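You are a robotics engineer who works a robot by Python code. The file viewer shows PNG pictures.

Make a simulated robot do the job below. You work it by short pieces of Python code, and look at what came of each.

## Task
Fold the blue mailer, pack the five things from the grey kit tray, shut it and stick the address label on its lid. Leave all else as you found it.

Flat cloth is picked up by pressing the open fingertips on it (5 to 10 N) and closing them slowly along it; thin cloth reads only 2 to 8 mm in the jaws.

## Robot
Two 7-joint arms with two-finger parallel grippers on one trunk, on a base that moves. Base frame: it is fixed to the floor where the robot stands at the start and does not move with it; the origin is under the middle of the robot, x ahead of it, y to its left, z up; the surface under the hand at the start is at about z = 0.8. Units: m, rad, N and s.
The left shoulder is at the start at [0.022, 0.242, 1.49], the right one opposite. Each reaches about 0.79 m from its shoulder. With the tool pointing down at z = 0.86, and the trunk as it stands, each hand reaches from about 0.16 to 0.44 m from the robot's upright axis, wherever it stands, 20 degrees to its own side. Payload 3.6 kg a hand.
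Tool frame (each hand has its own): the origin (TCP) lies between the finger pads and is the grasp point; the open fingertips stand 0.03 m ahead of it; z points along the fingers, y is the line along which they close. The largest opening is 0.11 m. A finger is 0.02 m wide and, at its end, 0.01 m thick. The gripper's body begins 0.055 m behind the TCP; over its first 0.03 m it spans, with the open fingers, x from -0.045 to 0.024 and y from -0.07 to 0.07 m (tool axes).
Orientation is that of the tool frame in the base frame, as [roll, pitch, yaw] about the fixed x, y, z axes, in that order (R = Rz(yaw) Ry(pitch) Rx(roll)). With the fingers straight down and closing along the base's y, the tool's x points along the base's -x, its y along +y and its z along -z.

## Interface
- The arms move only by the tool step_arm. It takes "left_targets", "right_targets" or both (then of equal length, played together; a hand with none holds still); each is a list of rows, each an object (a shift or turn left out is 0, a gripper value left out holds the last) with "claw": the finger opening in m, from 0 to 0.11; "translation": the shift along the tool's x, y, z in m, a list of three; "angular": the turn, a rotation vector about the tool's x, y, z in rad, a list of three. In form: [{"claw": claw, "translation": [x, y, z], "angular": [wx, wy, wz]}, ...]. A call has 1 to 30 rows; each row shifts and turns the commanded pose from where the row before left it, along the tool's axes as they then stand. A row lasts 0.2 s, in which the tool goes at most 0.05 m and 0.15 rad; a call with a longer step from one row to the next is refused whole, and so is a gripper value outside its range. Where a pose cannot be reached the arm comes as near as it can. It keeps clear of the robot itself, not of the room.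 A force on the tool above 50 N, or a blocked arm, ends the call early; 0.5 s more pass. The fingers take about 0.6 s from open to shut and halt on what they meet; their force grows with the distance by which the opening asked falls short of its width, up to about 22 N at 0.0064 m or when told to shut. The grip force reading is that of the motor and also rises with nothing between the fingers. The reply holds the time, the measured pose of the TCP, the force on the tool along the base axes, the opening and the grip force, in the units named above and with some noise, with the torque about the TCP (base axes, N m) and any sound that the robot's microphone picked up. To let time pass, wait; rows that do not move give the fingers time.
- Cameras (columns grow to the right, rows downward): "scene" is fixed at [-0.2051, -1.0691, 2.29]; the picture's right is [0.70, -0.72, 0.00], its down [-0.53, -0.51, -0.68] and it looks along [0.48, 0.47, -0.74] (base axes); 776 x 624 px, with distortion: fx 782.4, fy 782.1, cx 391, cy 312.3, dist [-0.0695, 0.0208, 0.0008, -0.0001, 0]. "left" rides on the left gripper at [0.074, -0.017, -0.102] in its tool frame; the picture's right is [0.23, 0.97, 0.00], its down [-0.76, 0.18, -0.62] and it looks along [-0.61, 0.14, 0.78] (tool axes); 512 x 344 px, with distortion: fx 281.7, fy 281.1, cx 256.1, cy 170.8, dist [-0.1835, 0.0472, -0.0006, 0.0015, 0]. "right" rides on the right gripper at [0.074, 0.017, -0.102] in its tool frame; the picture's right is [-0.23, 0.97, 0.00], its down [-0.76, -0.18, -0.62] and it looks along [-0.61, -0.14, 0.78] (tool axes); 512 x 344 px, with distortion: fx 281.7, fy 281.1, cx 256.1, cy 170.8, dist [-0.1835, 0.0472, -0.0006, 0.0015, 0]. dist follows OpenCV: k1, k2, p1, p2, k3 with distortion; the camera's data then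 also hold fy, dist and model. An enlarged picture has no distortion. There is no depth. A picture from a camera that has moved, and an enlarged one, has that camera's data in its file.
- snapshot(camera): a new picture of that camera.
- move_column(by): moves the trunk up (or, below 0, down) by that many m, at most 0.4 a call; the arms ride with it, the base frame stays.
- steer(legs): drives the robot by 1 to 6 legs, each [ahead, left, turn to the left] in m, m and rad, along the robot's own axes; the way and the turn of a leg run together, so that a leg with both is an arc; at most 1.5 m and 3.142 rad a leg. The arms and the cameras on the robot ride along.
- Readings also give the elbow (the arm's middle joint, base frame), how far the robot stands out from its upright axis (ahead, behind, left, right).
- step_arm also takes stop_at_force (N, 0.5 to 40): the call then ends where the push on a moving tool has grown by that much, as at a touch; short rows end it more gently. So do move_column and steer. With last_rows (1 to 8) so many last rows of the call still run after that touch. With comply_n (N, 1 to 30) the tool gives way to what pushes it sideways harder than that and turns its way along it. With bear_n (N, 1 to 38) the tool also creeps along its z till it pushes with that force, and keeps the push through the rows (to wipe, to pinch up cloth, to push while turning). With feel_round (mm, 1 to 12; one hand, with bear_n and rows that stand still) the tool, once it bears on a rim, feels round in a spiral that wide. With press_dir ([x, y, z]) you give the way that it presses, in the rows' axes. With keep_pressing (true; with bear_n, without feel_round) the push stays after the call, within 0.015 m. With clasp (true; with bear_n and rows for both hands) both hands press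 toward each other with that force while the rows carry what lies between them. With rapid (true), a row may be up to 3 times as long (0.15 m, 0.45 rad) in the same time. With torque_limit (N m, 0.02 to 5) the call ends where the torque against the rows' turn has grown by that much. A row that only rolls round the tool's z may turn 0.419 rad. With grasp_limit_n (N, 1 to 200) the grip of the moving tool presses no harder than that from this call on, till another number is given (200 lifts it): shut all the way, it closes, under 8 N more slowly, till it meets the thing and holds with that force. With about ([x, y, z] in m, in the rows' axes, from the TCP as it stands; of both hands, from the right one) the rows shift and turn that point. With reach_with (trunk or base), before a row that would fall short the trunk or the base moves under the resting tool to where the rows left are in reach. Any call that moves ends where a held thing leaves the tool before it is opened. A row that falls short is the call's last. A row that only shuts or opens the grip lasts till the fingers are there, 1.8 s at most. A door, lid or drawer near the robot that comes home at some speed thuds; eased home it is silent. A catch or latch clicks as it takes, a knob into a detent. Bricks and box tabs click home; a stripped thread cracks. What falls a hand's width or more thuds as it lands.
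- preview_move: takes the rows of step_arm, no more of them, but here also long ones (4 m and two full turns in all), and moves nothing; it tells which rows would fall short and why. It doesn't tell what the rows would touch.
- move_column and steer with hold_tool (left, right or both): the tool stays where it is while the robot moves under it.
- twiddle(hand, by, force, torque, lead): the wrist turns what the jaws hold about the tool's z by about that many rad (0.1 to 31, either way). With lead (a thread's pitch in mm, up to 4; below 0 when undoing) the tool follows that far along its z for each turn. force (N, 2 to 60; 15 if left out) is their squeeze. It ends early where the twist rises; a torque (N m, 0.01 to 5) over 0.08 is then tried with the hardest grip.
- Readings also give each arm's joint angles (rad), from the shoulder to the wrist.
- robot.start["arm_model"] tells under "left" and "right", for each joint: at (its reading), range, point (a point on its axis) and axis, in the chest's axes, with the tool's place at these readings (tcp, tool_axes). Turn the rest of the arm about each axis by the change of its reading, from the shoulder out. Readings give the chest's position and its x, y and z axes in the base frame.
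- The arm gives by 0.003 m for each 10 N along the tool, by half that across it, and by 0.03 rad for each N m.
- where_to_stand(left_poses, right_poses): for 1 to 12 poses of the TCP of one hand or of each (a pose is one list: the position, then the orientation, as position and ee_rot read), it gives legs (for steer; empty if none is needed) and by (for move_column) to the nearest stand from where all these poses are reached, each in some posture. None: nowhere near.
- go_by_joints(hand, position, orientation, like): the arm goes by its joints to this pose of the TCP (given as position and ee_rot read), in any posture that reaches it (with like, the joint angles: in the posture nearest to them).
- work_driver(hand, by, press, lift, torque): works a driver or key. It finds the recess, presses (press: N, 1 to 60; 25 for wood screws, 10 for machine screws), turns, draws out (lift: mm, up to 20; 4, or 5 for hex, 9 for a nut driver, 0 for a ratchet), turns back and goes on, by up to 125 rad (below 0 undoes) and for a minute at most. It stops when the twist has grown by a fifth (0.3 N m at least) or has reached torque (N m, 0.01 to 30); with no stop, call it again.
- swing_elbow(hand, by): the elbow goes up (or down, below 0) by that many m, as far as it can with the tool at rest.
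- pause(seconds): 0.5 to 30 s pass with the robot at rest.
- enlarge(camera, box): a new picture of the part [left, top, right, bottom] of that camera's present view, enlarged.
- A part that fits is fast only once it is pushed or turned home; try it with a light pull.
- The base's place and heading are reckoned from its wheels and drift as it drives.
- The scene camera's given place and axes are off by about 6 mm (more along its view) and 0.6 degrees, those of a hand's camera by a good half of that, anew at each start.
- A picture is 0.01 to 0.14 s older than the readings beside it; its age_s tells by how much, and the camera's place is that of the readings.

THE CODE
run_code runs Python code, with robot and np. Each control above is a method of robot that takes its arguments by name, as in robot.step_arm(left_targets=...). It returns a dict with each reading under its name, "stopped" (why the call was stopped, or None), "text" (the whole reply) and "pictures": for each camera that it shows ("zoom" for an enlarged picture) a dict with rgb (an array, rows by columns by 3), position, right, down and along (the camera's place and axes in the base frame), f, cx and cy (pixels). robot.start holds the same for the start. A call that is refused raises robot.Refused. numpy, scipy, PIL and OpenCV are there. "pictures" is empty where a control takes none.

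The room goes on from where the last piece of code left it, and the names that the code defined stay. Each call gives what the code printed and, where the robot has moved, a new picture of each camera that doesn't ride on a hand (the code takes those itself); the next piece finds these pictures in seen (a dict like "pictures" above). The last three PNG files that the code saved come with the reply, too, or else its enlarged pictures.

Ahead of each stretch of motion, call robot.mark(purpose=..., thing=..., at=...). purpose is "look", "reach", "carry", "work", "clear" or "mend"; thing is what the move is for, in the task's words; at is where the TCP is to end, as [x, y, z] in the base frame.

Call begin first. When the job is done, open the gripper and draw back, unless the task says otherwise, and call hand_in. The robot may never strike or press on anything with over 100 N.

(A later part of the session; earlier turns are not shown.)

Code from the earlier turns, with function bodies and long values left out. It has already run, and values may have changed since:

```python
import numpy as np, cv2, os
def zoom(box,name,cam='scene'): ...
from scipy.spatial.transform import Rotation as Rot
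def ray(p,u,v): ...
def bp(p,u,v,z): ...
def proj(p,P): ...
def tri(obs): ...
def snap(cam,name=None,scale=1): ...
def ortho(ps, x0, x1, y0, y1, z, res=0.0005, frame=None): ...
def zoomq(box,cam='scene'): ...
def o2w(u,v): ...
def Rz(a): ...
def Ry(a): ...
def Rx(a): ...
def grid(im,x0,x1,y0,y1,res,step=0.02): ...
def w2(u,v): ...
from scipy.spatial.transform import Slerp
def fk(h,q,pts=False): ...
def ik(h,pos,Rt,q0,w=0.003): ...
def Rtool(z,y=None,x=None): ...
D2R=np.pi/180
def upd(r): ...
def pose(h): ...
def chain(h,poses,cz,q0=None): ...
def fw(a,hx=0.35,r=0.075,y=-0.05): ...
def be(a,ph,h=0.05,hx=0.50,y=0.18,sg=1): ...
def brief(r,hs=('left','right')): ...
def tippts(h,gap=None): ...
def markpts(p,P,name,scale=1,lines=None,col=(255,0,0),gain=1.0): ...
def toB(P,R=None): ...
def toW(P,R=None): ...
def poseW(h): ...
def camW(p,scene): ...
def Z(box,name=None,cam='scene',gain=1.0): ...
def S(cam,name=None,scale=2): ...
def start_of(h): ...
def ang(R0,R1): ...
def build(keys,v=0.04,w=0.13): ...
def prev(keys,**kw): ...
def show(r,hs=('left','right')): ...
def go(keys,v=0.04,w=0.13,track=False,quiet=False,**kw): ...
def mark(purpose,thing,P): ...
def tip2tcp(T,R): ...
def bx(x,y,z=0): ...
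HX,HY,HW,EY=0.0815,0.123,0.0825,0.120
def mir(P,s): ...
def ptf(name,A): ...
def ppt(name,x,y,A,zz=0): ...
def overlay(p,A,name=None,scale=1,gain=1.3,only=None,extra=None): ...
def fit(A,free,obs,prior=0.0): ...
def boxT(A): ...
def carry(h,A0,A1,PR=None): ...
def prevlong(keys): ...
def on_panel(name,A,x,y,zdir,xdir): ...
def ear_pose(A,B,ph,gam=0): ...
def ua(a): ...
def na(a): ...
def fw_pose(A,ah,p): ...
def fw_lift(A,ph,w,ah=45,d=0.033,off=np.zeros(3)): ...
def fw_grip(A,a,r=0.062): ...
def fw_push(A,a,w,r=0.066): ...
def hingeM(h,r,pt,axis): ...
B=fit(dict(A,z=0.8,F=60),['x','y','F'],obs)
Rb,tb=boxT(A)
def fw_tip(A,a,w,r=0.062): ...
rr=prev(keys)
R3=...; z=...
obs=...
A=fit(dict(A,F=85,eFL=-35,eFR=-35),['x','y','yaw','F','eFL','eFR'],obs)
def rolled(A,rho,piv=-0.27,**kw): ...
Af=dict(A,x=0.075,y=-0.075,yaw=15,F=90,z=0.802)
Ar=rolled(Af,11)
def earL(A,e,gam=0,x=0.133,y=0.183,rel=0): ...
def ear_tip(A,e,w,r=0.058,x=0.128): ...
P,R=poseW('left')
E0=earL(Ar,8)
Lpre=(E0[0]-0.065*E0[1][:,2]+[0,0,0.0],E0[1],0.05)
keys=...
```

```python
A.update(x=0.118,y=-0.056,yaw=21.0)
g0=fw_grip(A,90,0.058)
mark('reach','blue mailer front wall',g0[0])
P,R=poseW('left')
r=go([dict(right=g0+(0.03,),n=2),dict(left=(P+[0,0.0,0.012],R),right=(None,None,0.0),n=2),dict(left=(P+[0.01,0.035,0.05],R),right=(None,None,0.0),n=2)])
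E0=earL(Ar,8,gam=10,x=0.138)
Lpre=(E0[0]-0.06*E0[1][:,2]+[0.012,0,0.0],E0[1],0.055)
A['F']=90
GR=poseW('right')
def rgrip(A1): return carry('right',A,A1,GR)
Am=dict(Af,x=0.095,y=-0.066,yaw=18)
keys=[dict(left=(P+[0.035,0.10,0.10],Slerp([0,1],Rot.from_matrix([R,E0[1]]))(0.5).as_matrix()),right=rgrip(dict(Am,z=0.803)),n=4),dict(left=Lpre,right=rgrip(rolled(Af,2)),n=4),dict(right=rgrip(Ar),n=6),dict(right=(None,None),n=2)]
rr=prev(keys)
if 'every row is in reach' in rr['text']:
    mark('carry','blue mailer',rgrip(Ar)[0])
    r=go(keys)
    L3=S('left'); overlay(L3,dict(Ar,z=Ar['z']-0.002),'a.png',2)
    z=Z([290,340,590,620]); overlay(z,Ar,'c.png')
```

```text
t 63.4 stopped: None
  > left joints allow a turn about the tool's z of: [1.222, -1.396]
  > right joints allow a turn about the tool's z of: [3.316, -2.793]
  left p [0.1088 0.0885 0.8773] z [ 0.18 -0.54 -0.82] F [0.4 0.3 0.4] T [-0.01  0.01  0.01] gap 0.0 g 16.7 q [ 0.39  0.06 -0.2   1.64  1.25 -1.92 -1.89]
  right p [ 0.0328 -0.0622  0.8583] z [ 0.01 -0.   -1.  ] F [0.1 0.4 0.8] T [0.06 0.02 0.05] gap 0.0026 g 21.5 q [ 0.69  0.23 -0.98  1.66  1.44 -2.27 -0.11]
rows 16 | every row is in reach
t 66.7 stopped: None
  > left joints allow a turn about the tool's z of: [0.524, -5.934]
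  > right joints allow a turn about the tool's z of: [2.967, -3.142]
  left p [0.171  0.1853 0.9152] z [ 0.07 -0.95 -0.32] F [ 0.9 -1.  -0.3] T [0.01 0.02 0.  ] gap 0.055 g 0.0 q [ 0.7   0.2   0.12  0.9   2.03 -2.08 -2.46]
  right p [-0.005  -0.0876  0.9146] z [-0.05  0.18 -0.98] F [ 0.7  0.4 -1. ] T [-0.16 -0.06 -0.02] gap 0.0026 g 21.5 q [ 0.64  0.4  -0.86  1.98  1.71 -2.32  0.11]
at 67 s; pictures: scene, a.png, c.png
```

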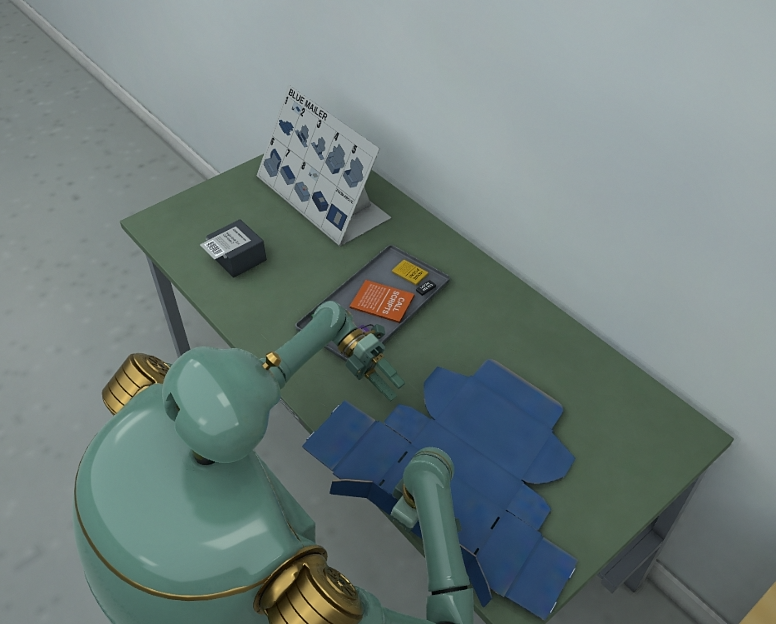

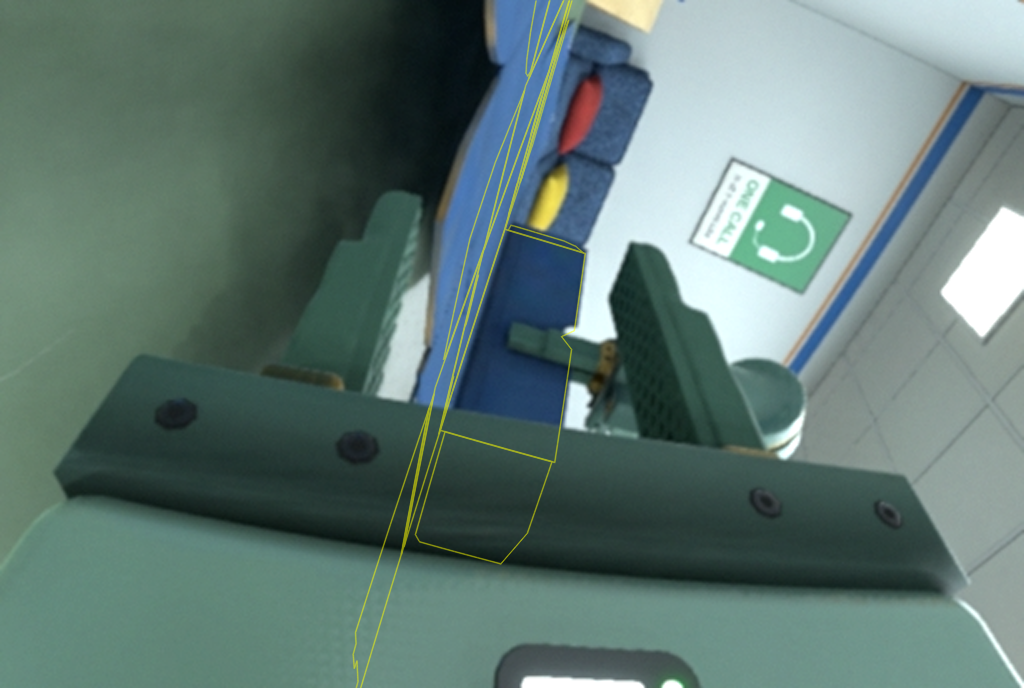

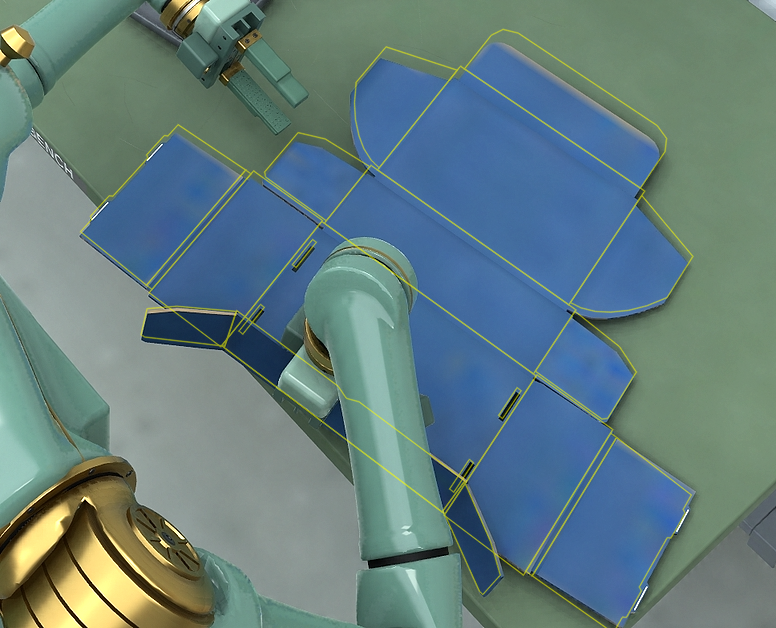

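```python
A=dict(A); Ag=dict(A)
def rgrip(A1): return carry('right',Ag,A1,GR)
def lowered(PR,dz): return (PR[0]+[0,0,dz],PR[1])
E0=lowered(earL(Ar,6,gam=10,x=0.136),-0.010)
mark('reach','blue mailer back left ear',E0[0])
r=go([dict(left=(E0[0]-0.02*E0[1][:,2],E0[1],0.045),n=3),dict(left=E0+(0.035,),n=2),dict(left=(None,None,0.0),n=3),dict(left=(None,None),n=1)])
if r['left_finger_gap']>0.0012:
    keys=[]
    for s in np.linspace(0,1,13)[1:]:
        rho=11*max(0,1-s*1.35); a=rolled(Af,rho); e=6+s*84
        keys.append(dict(left=lowered(earL(a,e,gam=10,x=0.136),-0.010*rho/11+0.001),right=rgrip(a)))
    keys.append(dict(left=(None,None),n=2))
    rr=prev(keys)
    if 'every row is in reach' in rr['text']:
        mark('work','blue mailer back left ear',keys[-2]['left'][0])
        r=go(keys)
A=dict(Af,eBL=90)
L3=S('left'); overlay(L3,dict(A,z=0.8),'a.png',2)
z=Z([290,340,590,620]); overlay(z,A,'c.png')
```

```text
t 69.3 stopped: None
  > left joints allow a turn about the tool's z of: [0.349, -5.934]
  left p [0.162  0.1284 0.8842] z [ 0.08 -0.95 -0.29] F [-0.2  0.1 -0.1] T [-0.06  0.12  0.01] gap 0.0026 g 21.8 q [ 0.64  0.09  0.12  0.9   1.92 -1.95 -2.59]
rows 14 | every row is in reach
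t 72.2 stopped: None
  > left joints allow a turn about the tool's z of: [1.222, -5.061]
  > right joints allow a turn about the tool's z of: [3.142, -3.142]
  left p [0.1745 0.0747 0.8661] z [-0.17 -0.04 -0.98] F [-5.2 -2.6  5.6] T [-0.14  0.1  -0.04] gap 0.0026 g 21.9 q [ 1.   -0.12 -0.49  0.69  1.14 -2.1  -1.75]
  right p [-0.0108 -0.0726  0.8589] z [ 0.01 -0.   -1.  ] F [2.9 0.6 1.1] T [-0.   -0.26 -0.16] gap 0.0026 g 21.9 q [ 0.6   0.3  -0.99  1.85  1.46 -2.34  0.1 ]
at 72 s; pictures: scene, a.png, c.png
```

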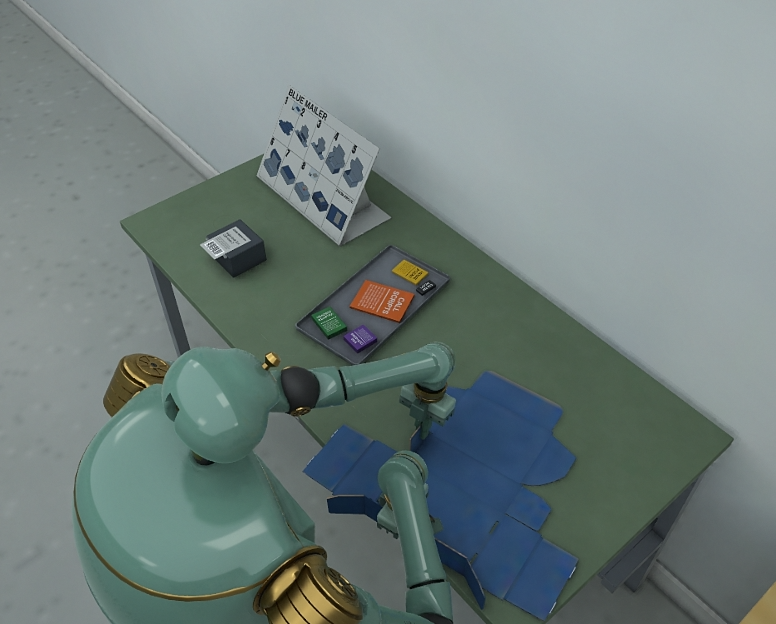

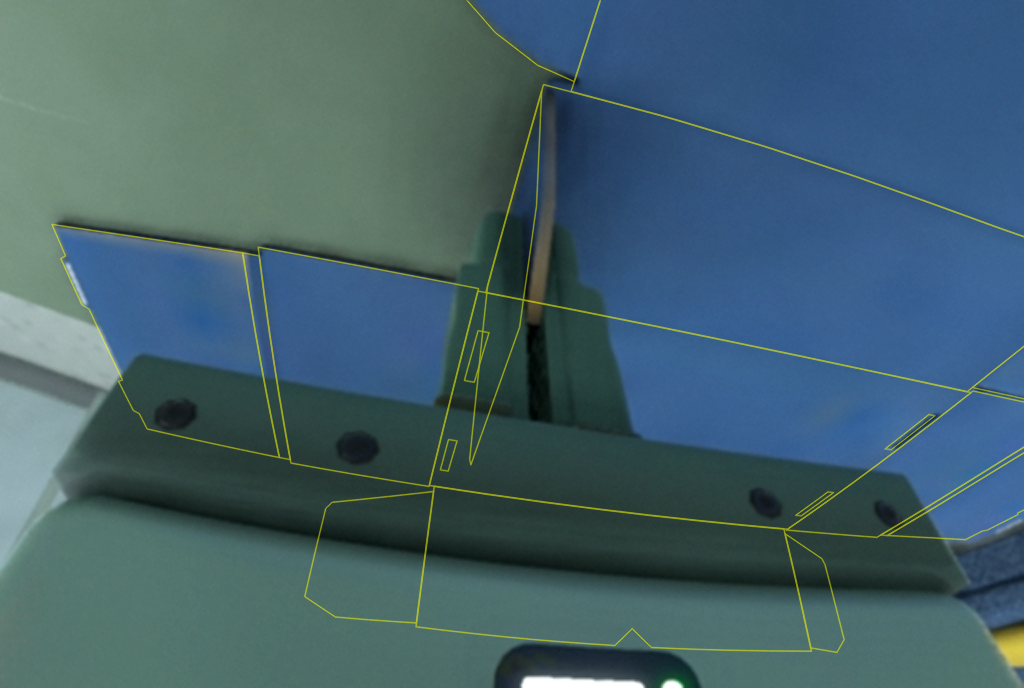

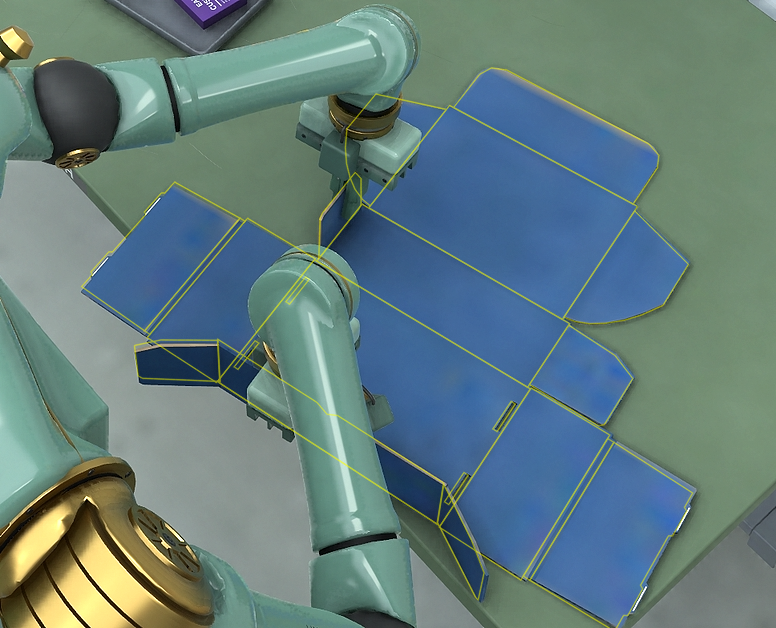

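```python
keys=[dict(left=(None,None,0.012)),dict(left=ear_tip(A,92,0.03,x=0.125),n=2)]+[dict(left=ear_tip(A,e,0.04,x=0.125)) for e in (105,120,135,148,158,165,170,173)]+[dict(left=(None,None),n=4)]
rr=prev(keys)
if 'every row is in reach' in rr['text']:
    mark('work','blue mailer back left ear',keys[-2]['left'][0])
    r=go(keys)
    L4=S('left'); overlay(L4,dict(A,eBL=173,z=0.8),'a.png',2)
```

```text
rows 15 | every row is in reach
t 76.5 stopped: None
  > left joints allow a turn about the tool's z of: [1.222, -4.887]
  left p [0.1849 0.0005 0.8423] z [ 0. -0. -1.] F [1.  0.2 0.6] T [ 0.02 -0.01  0.02] gap 0.0398 g 0.0 q [ 1.08 -0.28 -0.67  0.42  0.92 -1.66 -1.85]
at 76 s; pictures: scene, a.png
```

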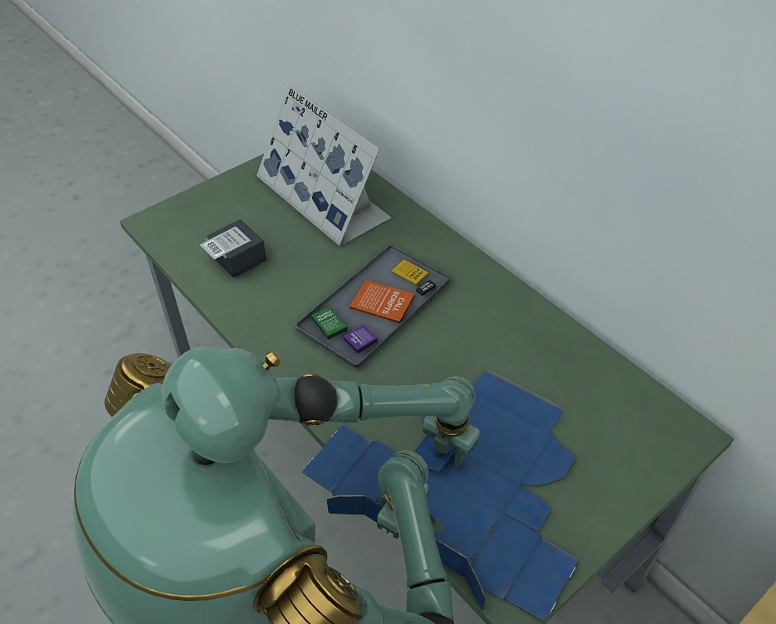

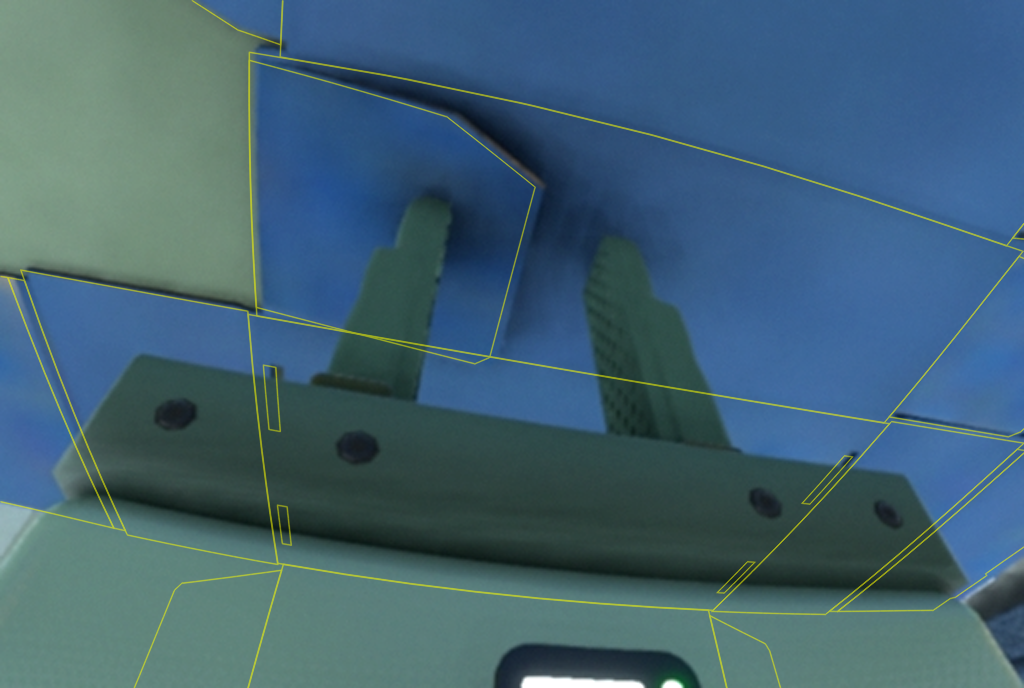

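```python
def inbox(A,tip,zdir,xdir,w=None):
    R,t=boxT(A); Rt=Rtool(zdir,x=xdir); out=(R@(np.array(tip,float)-0.03*Rt[:,2])+t,R@Rt)
    return out if w is None else out+(w,)
def fear(A,e,s=1,r=0.054,z=0.032,xn=-0.096,dz=0):
    a=e*D2R; d=np.array([np.sin(a),np.cos(a)]); m=np.array([-np.cos(a),np.sin(a)])
    c=np.array([-HX,EY])+r*d+(abs(m[0])*0.0065+abs(m[1])*0.01+0.0013)*m
    xf=c[0]-0.0065; xn=min(xf,xn)
    return inbox(A,[(xf+xn)/2,s*c[1],z+dz],[0,0,-1],[0,s,0],xf-xn)
def pinch(A,w,s=1,y=0.068,z=0.032,xn=-0.083): return inbox(A,[xn+w/2,s*y,z],[0,0,-1],[0,s,0],w)
def press(A,x,y,dz,s=-1,tilt=27):
    t=tilt*D2R
    return inbox(A,[x,y,dz+0.01*np.sin(t)],[0,-s*np.sin(t),-np.cos(t)],[0,s,0],0.0)
Pr,Rr=poseW('right')
up=inbox(A,[0.10,0.16,0.105],[0,0,-1],[1,0.25,0],0.03)
keys1=[dict(left=ear_tip(A,e,0.04,x=0.125,r=0.062)) for e in (165,145,120,95)]+[dict(left=up,right=(Pr,Rr,0.03),n=2),
  dict(left=inbox(A,[0.0,0.19,0.11],[0,0,-1],[0.6,1,0],0.0),right=(Pr+[0,0,0.068],Rr,0.03)),
  dict(left=inbox(A,[-0.12,0.16,0.10],[0,0,-1],[0,1,0],0.0),right=press(A,-0.025,-0.035,0.075,tilt=15)),
  dict(left=fear(A,-55,dz=0.06),right=press(A,0.0,-0.05,0.03)),dict(left=fear(A,-55),right=press(A,0.0,-0.05,0.006),n=4)]
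keys2=[dict(left=fear(A,e)) for e in (-35,-15,5,25,45,65,85,105,125,145)]+[dict(left=pinch(A,0.03)),dict(left=pinch(A,0.009))]
prevlong(keys1+keys2)
```

```text
rows 21 | every row is in reach
at 76 s; pictures: scene
```

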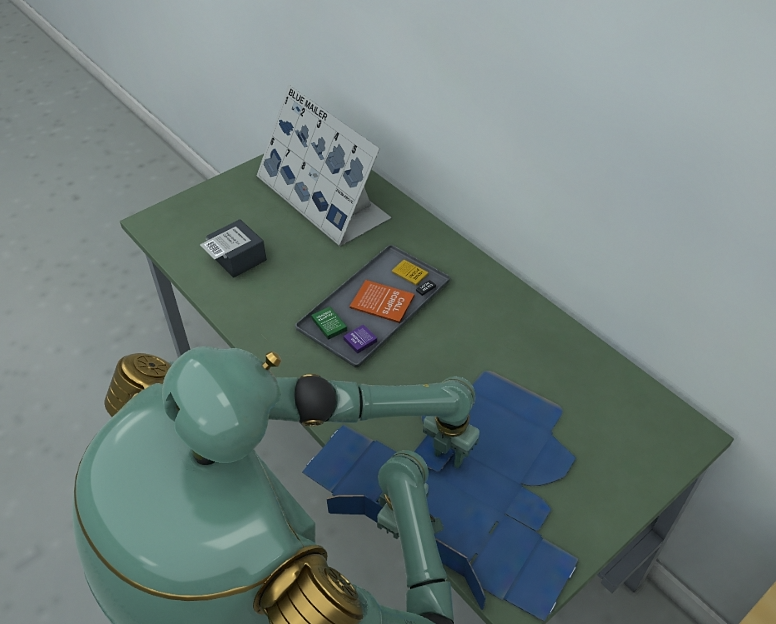

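```python
up=inbox(A,[0.122,0.108,0.097],[0,0,-1],[1,0,0],0.04)
keys1[4]=dict(left=up,right=(Pr,Rr,0.03),n=2)
mark('reach','blue mailer front left ear',fear(A,-55)[0])
r=go(keys1)
P,R=poseW('right')
r=go([dict(right=(P+[0,0,-0.004],R),n=2),dict(right=(None,None),n=3)],bear_n=12,press_dir=(R.T@[0,0,-1.]).tolist(),keep_pressing=True)
A.update(F=83,eBL=86)
L3=S('left'); overlay(L3,dict(A,z=0.8),'a.png',2)
z=Z([290,340,590,620]); overlay(z,A,'c.png')
```

```text
t 82.0 stopped: None
  > left joints allow a turn about the tool's z of: [4.014, -1.92]
  > right joints allow a turn about the tool's z of: [3.665, -2.269]
  left p [-0.0935  0.0224  0.8608] z [ 0. -0. -1.] F [ 0.6 -0.5  0.5] T [ 0.01 -0.01  0.02] gap 0.0001 g 15.4 q [ 0.72  0.31 -1.35  2.02  1.51 -2.26  1.  ]
  right p [ 0.0908 -0.1355  0.8378] z [-0.12  0.43 -0.89] F [1.4 0.4 0.8] T [ 0.01 -0.04 -0.02] gap 0.0 g 16.3 q [ 0.59  0.3  -0.53  1.39  1.59 -1.96 -0.72]
t 83.3 stopped: None
  > right joints allow a turn about the tool's z of: [3.665, -2.094]
  right p [ 0.0916 -0.1355  0.8336] z [-0.11  0.44 -0.89] F [-1.1 -2.4 10.7] T [-0.01  0.02 -0.02] gap 0.0 g 16.2 q [ 0.58  0.3  -0.52  1.38  1.58 -1.94 -0.74]
at 83 s; pictures: scene, a.png, c.png
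```

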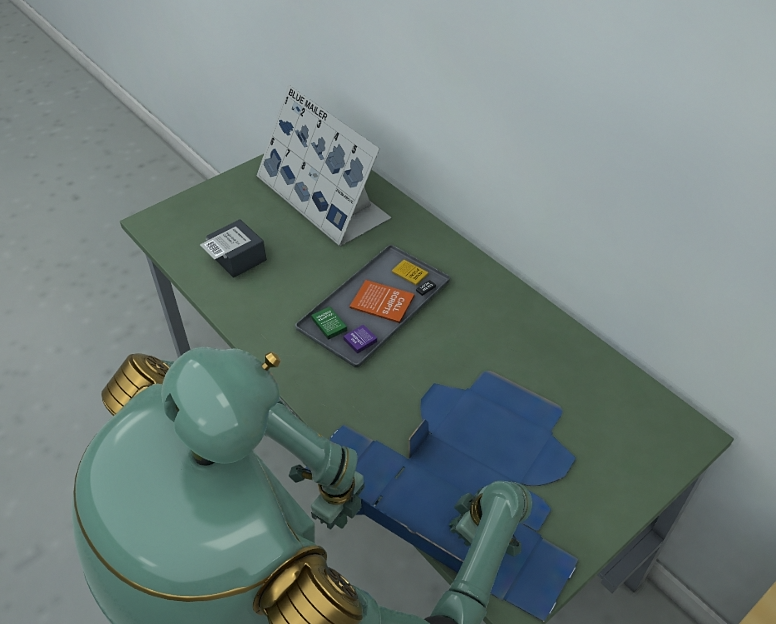

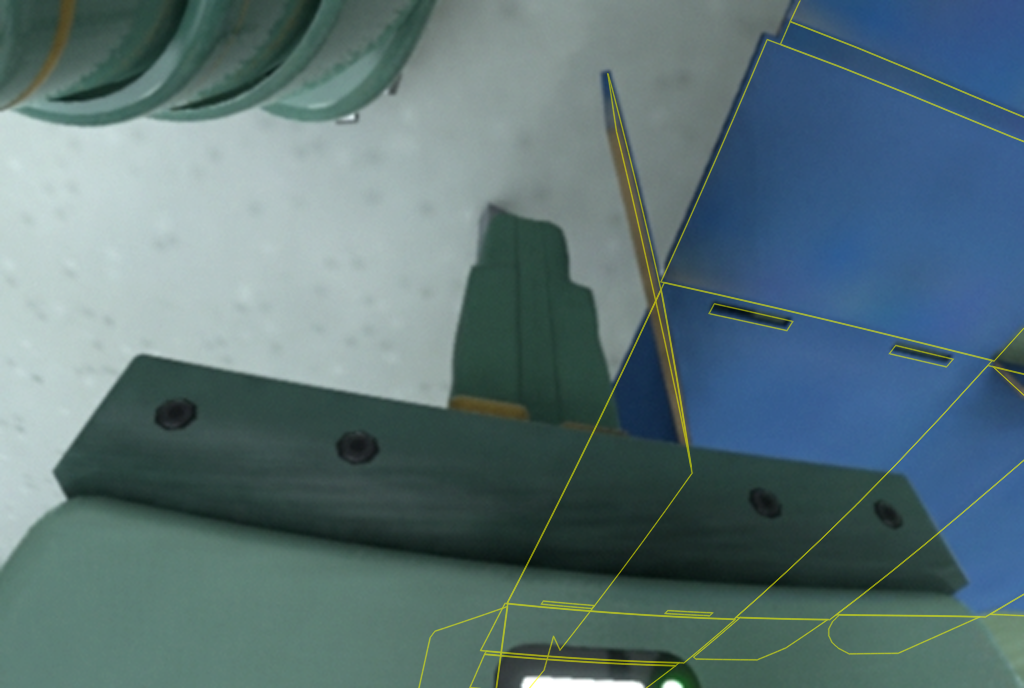

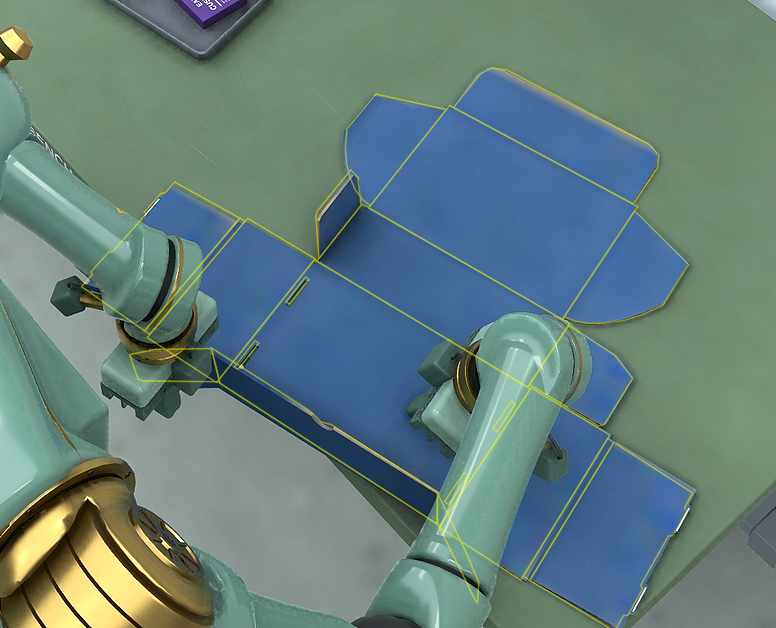

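```python
keys=[dict(left=fear(A,e)) for e in (-42,-28,-14,0,14,28,42,56,70,84,98,112,126,140)]+[dict(left=pinch(A,0.03,xn=-0.088)),dict(left=pinch(A,0.018,xn=-0.085)),dict(left=pinch(A,0.010)),dict(left=(None,None),n=4)]
mark('work','blue mailer front left ear',keys[-2]['left'][0])
r=go(keys)
L3=S('left'); overlay(L3,dict(A,z=0.8,F=90,eFL=173),'a.png',2)
```

```text
t 87.6 stopped: None
  > left joints allow a turn about the tool's z of: [3.665, -2.269]
  left p [-0.0168 -0.028   0.8607] z [ 0.01  0.01 -1.  ] F [2.7 0.2 0.2] T [ 0.18 -0.21  0.04] gap 0.0114 g 6.1 q [ 0.82  0.11 -1.27  1.65  1.48 -2.18  0.78]
at 88 s; pictures: scene, a.png
```

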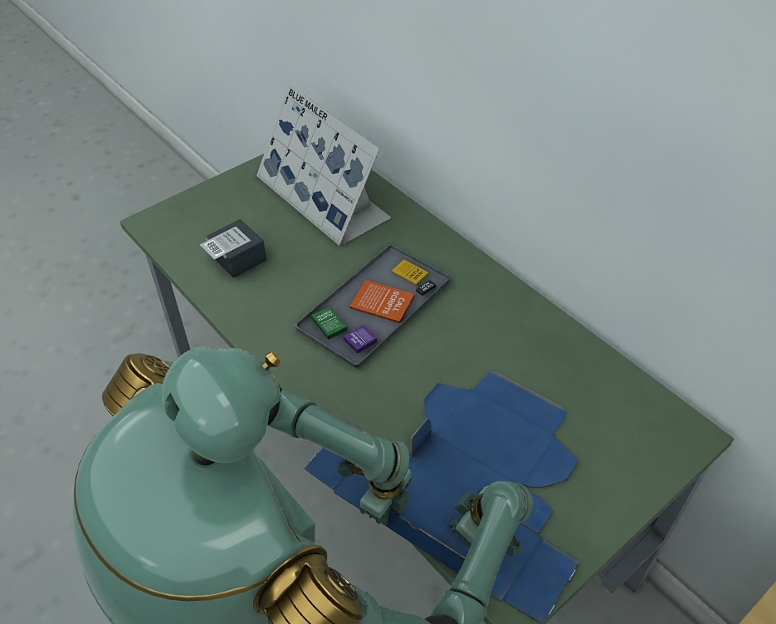

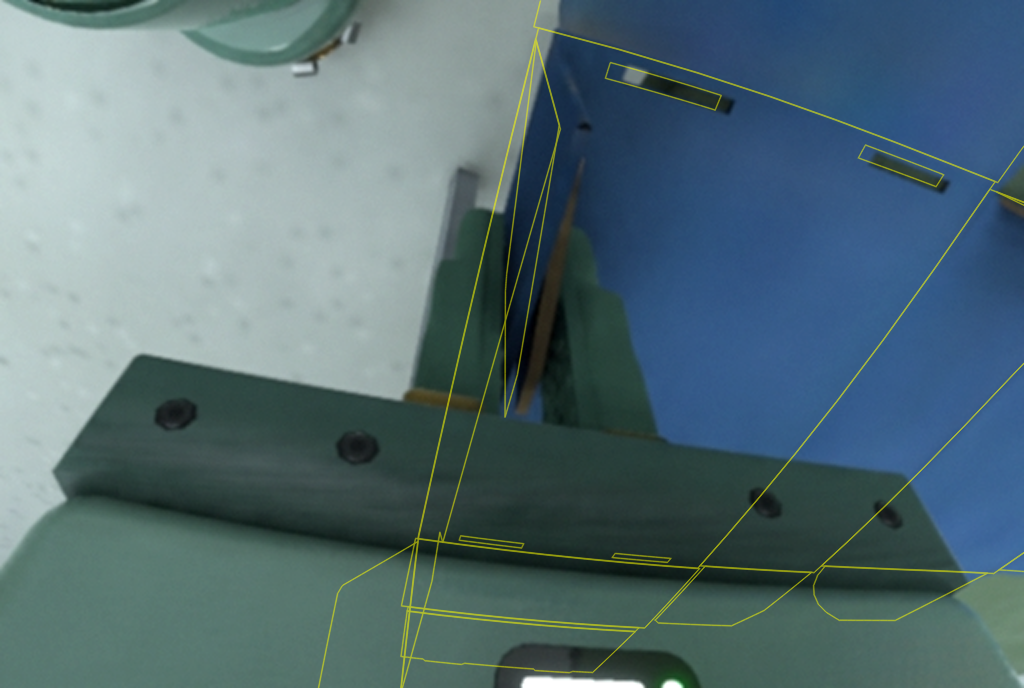

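```python
z=Z([290,340,590,620],'c.png')
obs=[(L3,2,678,91,'base',-0.043,0.1168),(L3,2,910,173,'base',0.043,0.1168)]
B=fit(dict(A,z=0.8),['x','y','yaw'],obs)
# keep the right fingertip as the pivot
piv=ppt('base',0,-0.05,A); dy=-1.6
A2=dict(A,yaw=A['yaw']+dy); d=piv-ppt('base',0,-0.05,A2); A2['x']+=d[0]; A2['y']+=d[1]; print(A2)
overlay(z,A2,'c.png'); overlay(L3,dict(A2,z=0.8,F=90,eFL=170),'a.png',2)
def side_grip(A,th,rho,s=1,x=-0.047,y=0.281,cam=-1):
    n='L' if s>0 else 'R'
    a=dict(A); a['o'+n]=th; a['s'+n]=rho/2; a['i'+n]=rho/2
    return on_panel('i'+n,a,x,s*y,[0,-s,0],[cam,0,0])
for cam in (-1,1):
    G0=side_grip(A2,0,12,cam=cam)
    keys=[dict(left=pinch(A2,0.05,z=0.095,xn=-0.095)),dict(left=inbox(A2,[-0.05,0.25,0.09],[0,-0.6,-0.8],[cam*0.8,0.4,0],0.04)),dict(left=(G0[0]-0.06*G0[1][:,2],G0[1])),dict(left=G0)]+[dict(left=side_grip(A2,t,p,cam=cam)) for t,p in ((0,50),(0,90),(0,120),(40,75),(80,28))]
    prevlong(keys)
```

```text
{'x': 0.0783, 'y': -0.0749, 'yaw': 14.3738} res mm [ 0.  0. -0. -0.]
{'x': np.float64(0.07635355708041816), 'y': np.float64(-0.07465749740398357), 'z': 0.802, 'yaw': 13.4, 'F': 83, 'eFL': -32.4740705895988, 'eFR': -31.792097147512937, 'eBL': 86}
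rows 9 | every row is in reach
rows 9 | every row is in reach
at 88 s; pictures: scene, c.png, a.png
```

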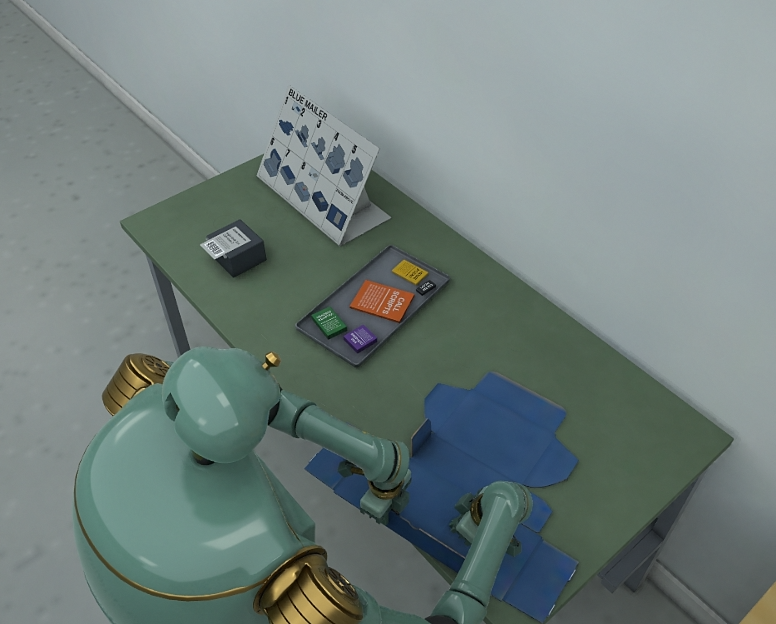

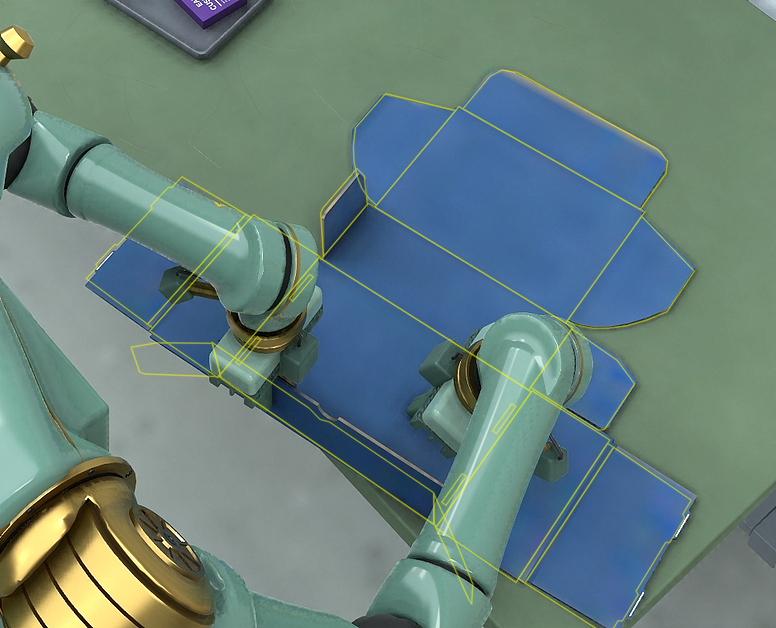

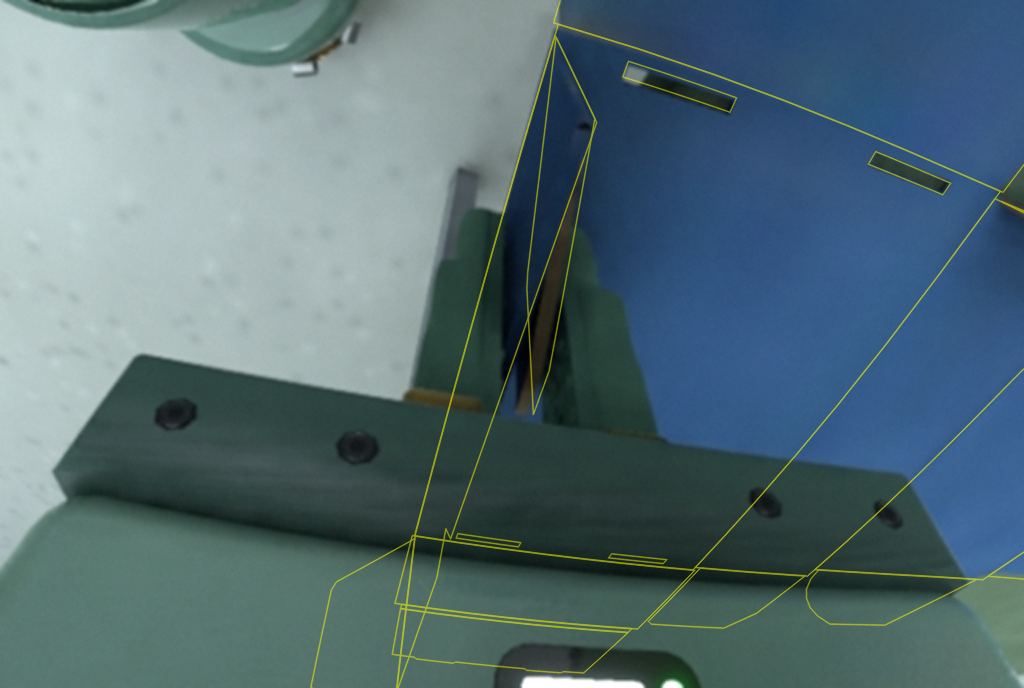

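```python
A=dict(A2,x=float(A2['x']),y=float(A2['y']),eFL=84)
XG=-0.065
G0=side_grip(A,0,10,x=XG)
Gp=(G0[0]-0.058*G0[1][:,2]+[0,0,-0.012],G0[1],0.045)
keys=[dict(left=pinch(A,0.03,z=0.04,xn=-0.088),n=2),dict(left=pinch(A,0.06,z=0.095,xn=-0.098),n=3),
      dict(left=inbox(A,[-0.065,0.24,0.075],[0,-0.62,-0.78],[-0.75,0.5,0],0.045)),dict(left=(Gp[0]+[0,0,0.035],Gp[1],0.045)),dict(left=Gp,n=2)]
rr=prev(keys)
if 'every row is in reach' in rr['text']:
    mark('reach','blue mailer left inner wall',G0[0])
    r=go(keys)
    L3=S('left'); overlay(L3,dict(A,z=0.8),'a.png',2)
    z=Z([290,340,590,620]); overlay(z,A,'c.png')
```

```text
rows 24 | every row is in reach
t 92.9 stopped: None
  > left joints allow a turn about the tool's z of: [3.84, -3.142]
  left p [-0.066   0.2356  0.8118] z [ 0.22 -0.96 -0.16] F [-0.3 -0.7 -0.6] T [-0.    0.02  0.05] gap 0.0454 g 0.1 q [-0.15  0.64 -0.2   1.41  2.62 -1.46 -0.03]
at 93 s; pictures: scene, a.png, c.png
```

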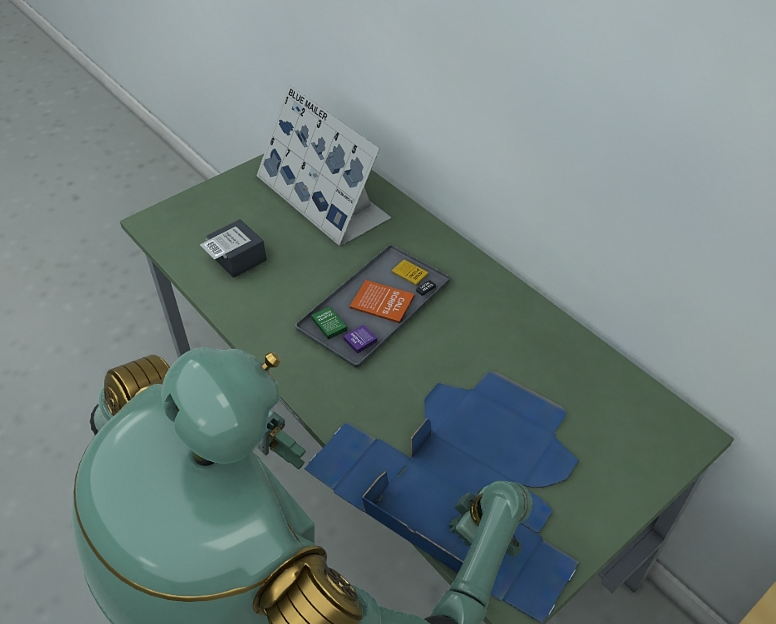

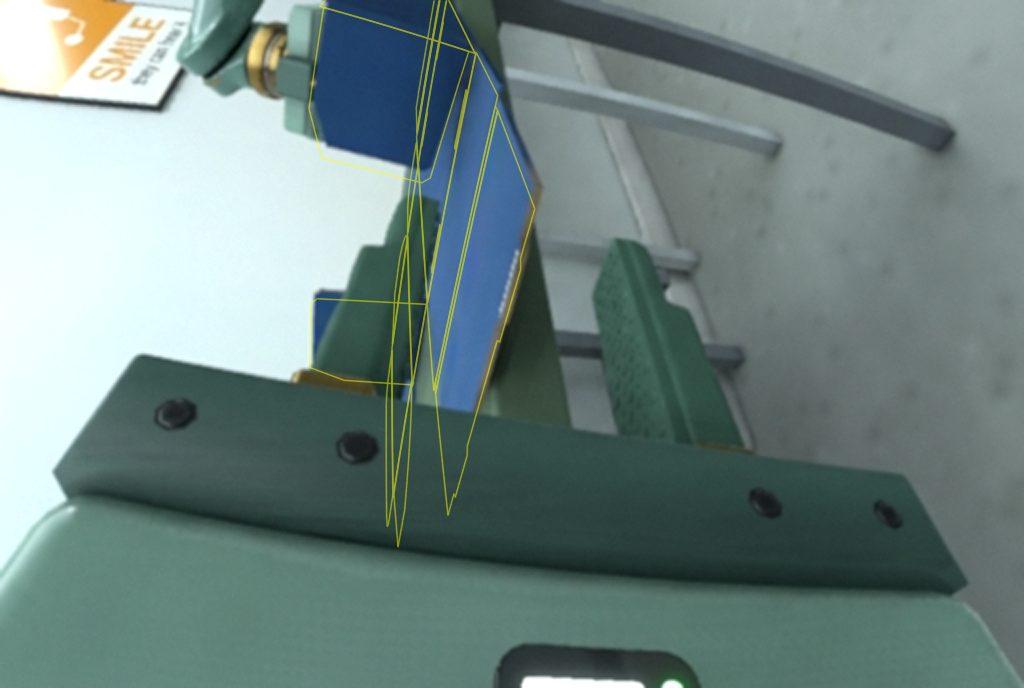

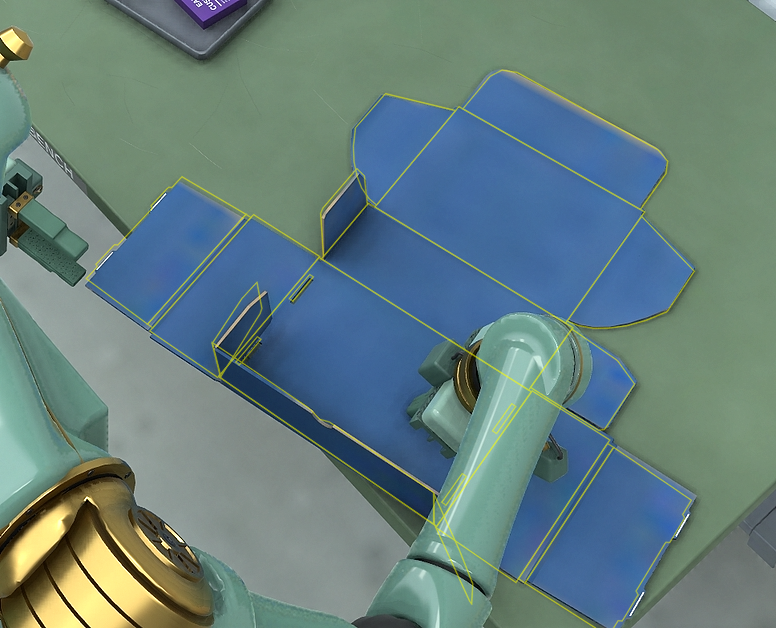

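```python
obs=[(z,1,267,294,'eFL',-0.1465,0.197),(z,1,218,346,'eFL',-0.162,0.12),(z,1,440,492,'F',-0.164,-0.12)]
B=fit(A,['F','eFL'],obs); A.update(F=B['F'],eFL=B['eFL'])
keys=[dict(left=(G0[0]+[0,0,-0.006],G0[1],0.035),n=3),dict(left=G0+(0.0,),n=3),dict(left=(None,None,0.0),n=1)]
r=go(keys)
if r['left_finger_gap']>0.0012:
    keys=[dict(left=lowered(side_grip(A,0,p,x=XG),0.0015)) for p in np.linspace(10,120,16)[1:]]+[dict(left=(None,None),n=3)]
    rr=prev(keys)
    if 'every row is in reach' in rr['text']:
        mark('work','blue mailer left inner wall',keys[-2]['left'][0])
        r=go(keys)
        A.update(sL=60,iL=60)
        print('M',hingeM('left',r,ppt('sL',0,0.209,A),boxT(A)[0][:,0]))
L3=S('left'); overlay(L3,dict(A,z=0.8),'a.png',2)
z=Z([310,420,440,524],'c.png',gain=1.4); overlay(z,A,'b.png')
```

```text
{'F': 83.8293, 'eFL': 95.4071} res mm [ 3.1 -3.9 -5.1 -4.  -5.3 -0.9]
t 94.3 stopped: None
  > left joints allow a turn about the tool's z of: [3.491, -3.316]
  left p [-0.0534  0.185   0.8139] z [ 0.23 -0.96 -0.17] F [ 0.6 -0.1  2. ] T [-0.21 -0.01  0.01] gap 0.0025 g 22.2 q [-0.12  0.57 -0.26  1.49  2.47 -1.32 -0.01]
rows 19 | every row is in reach
t 98.2 stopped: None
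  > left joints allow a turn about the tool's z of: [5.934, -0.873]
  left p [-0.0263  0.081   0.8668] z [-0.13  0.49 -0.86] F [ 2.3 -2.5  0.9] T [-0.27  0.1   0.3 ] gap 0.0025 g 22.3 q [ 1.16  0.19 -1.69  1.6   2.1  -2.45  2.69]
M -0.08669703586860701
at 98 s; pictures: scene, a.png, c.png, b.png
```

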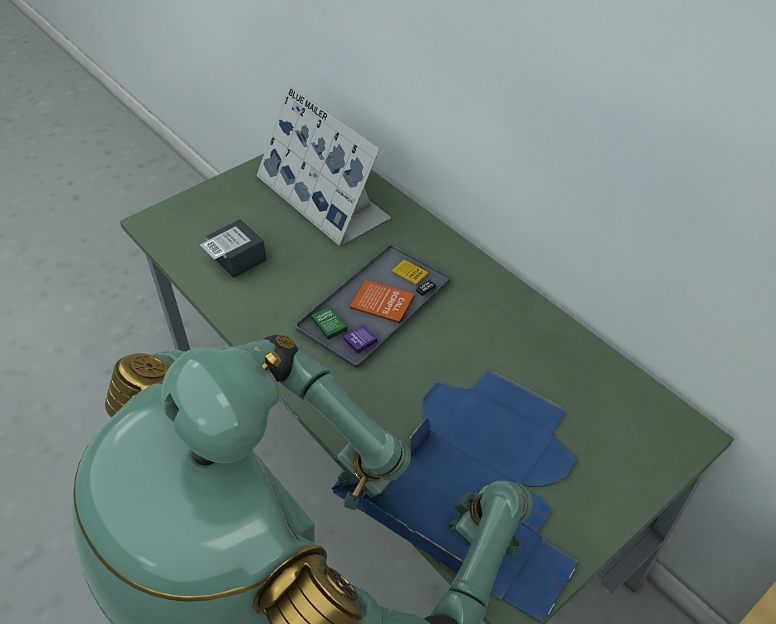

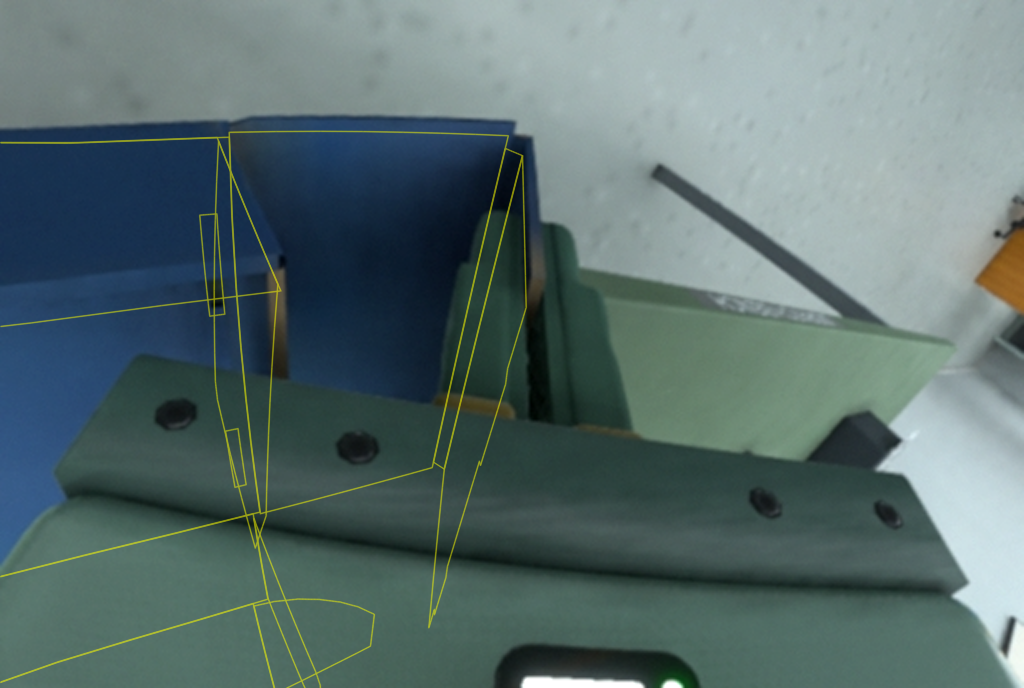

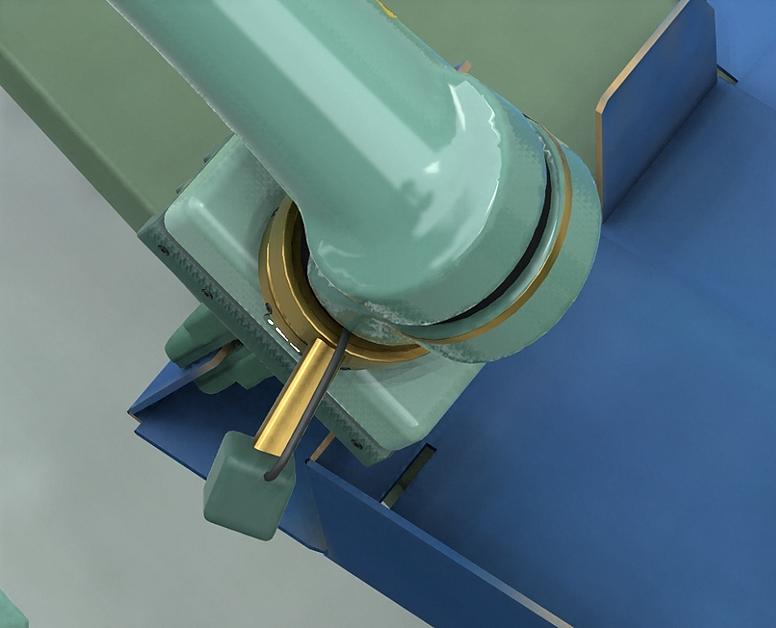

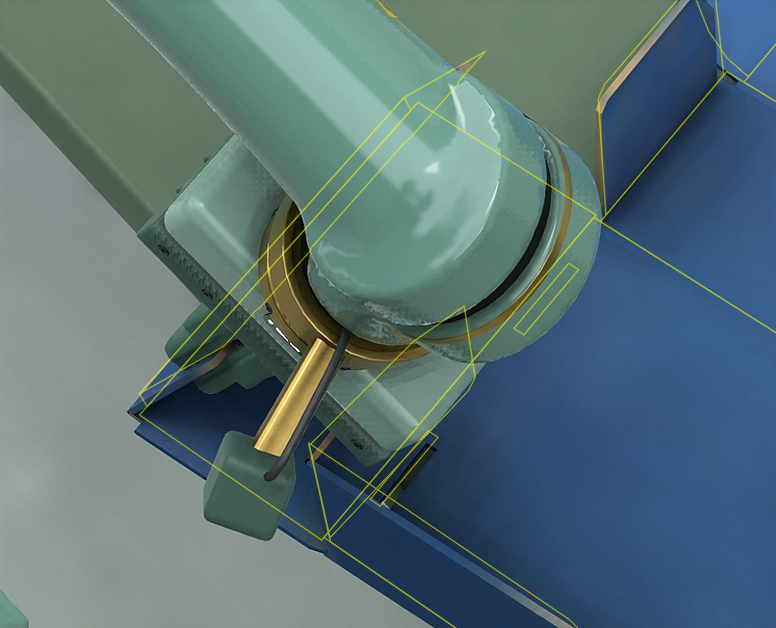

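```python
keys=[dict(left=lowered(side_grip(A,t,120-15*t/84-t,x=XG),0.001)) for t in np.linspace(0,84,13)[1:]]+[dict(left=(None,None),n=3)]
keysb=[dict(left=lowered(side_grip(A,t,90+15*(t-35)/49-t,x=XG),0.001)) for t in np.linspace(84,35,7)[1:]]+[dict(left=(None,None),n=2)]
rr=prev(keys+keysb)
if 'every row is in reach' in rr['text']:
    mark('work','blue mailer left wall',keys[-2]['left'][0])
    r=go(keys); print('M',hingeM('left',r,ppt('base',0,HY,A),boxT(A)[0][:,0]))
    L4=S('left'); overlay(L4,dict(A,z=0.8,oL=84,sL=10,iL=11),'b.png',2)
    r=go(keysb); print('M',hingeM('left',r,ppt('base',0,HY,A),boxT(A)[0][:,0]))
A.update(oL=35,sL=27,iL=28)
L3=S('left'); overlay(L3,dict(A,z=0.8),'a.png',2)
z=Z([290,340,590,620]); overlay(z,A,'c.png')
```

```text
rows 23 | every row is in reach
t 101.3 stopped: None
  > left joints allow a turn about the tool's z of: [5.934, -1.222]
  left p [-0.0139  0.021   0.9613] z [-0.06  0.27 -0.96] F [3.  2.2 3.9] T [0.29 0.03 0.37] gap 0.0027 g 21.6 q [ 1.39  0.16 -1.63  1.75  2.16 -2.24  2.66]
M 0.019648369806751245
t 103.1 stopped: None
  > left joints allow a turn about the tool's z of: [5.585, -0.698]
  left p [-0.0312  0.1008  0.9234] z [ 0.01  0.   -1.  ] F [-1.8  2.8  0.9] T [ 0.22 -0.13  0.28] gap 0.0027 g 22.1 q [ 1.07  0.58 -1.42  2.1   1.74 -2.04  2.38]
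M -0.1314497121928272
at 103 s; pictures: scene, b.png, a.png, c.png
```

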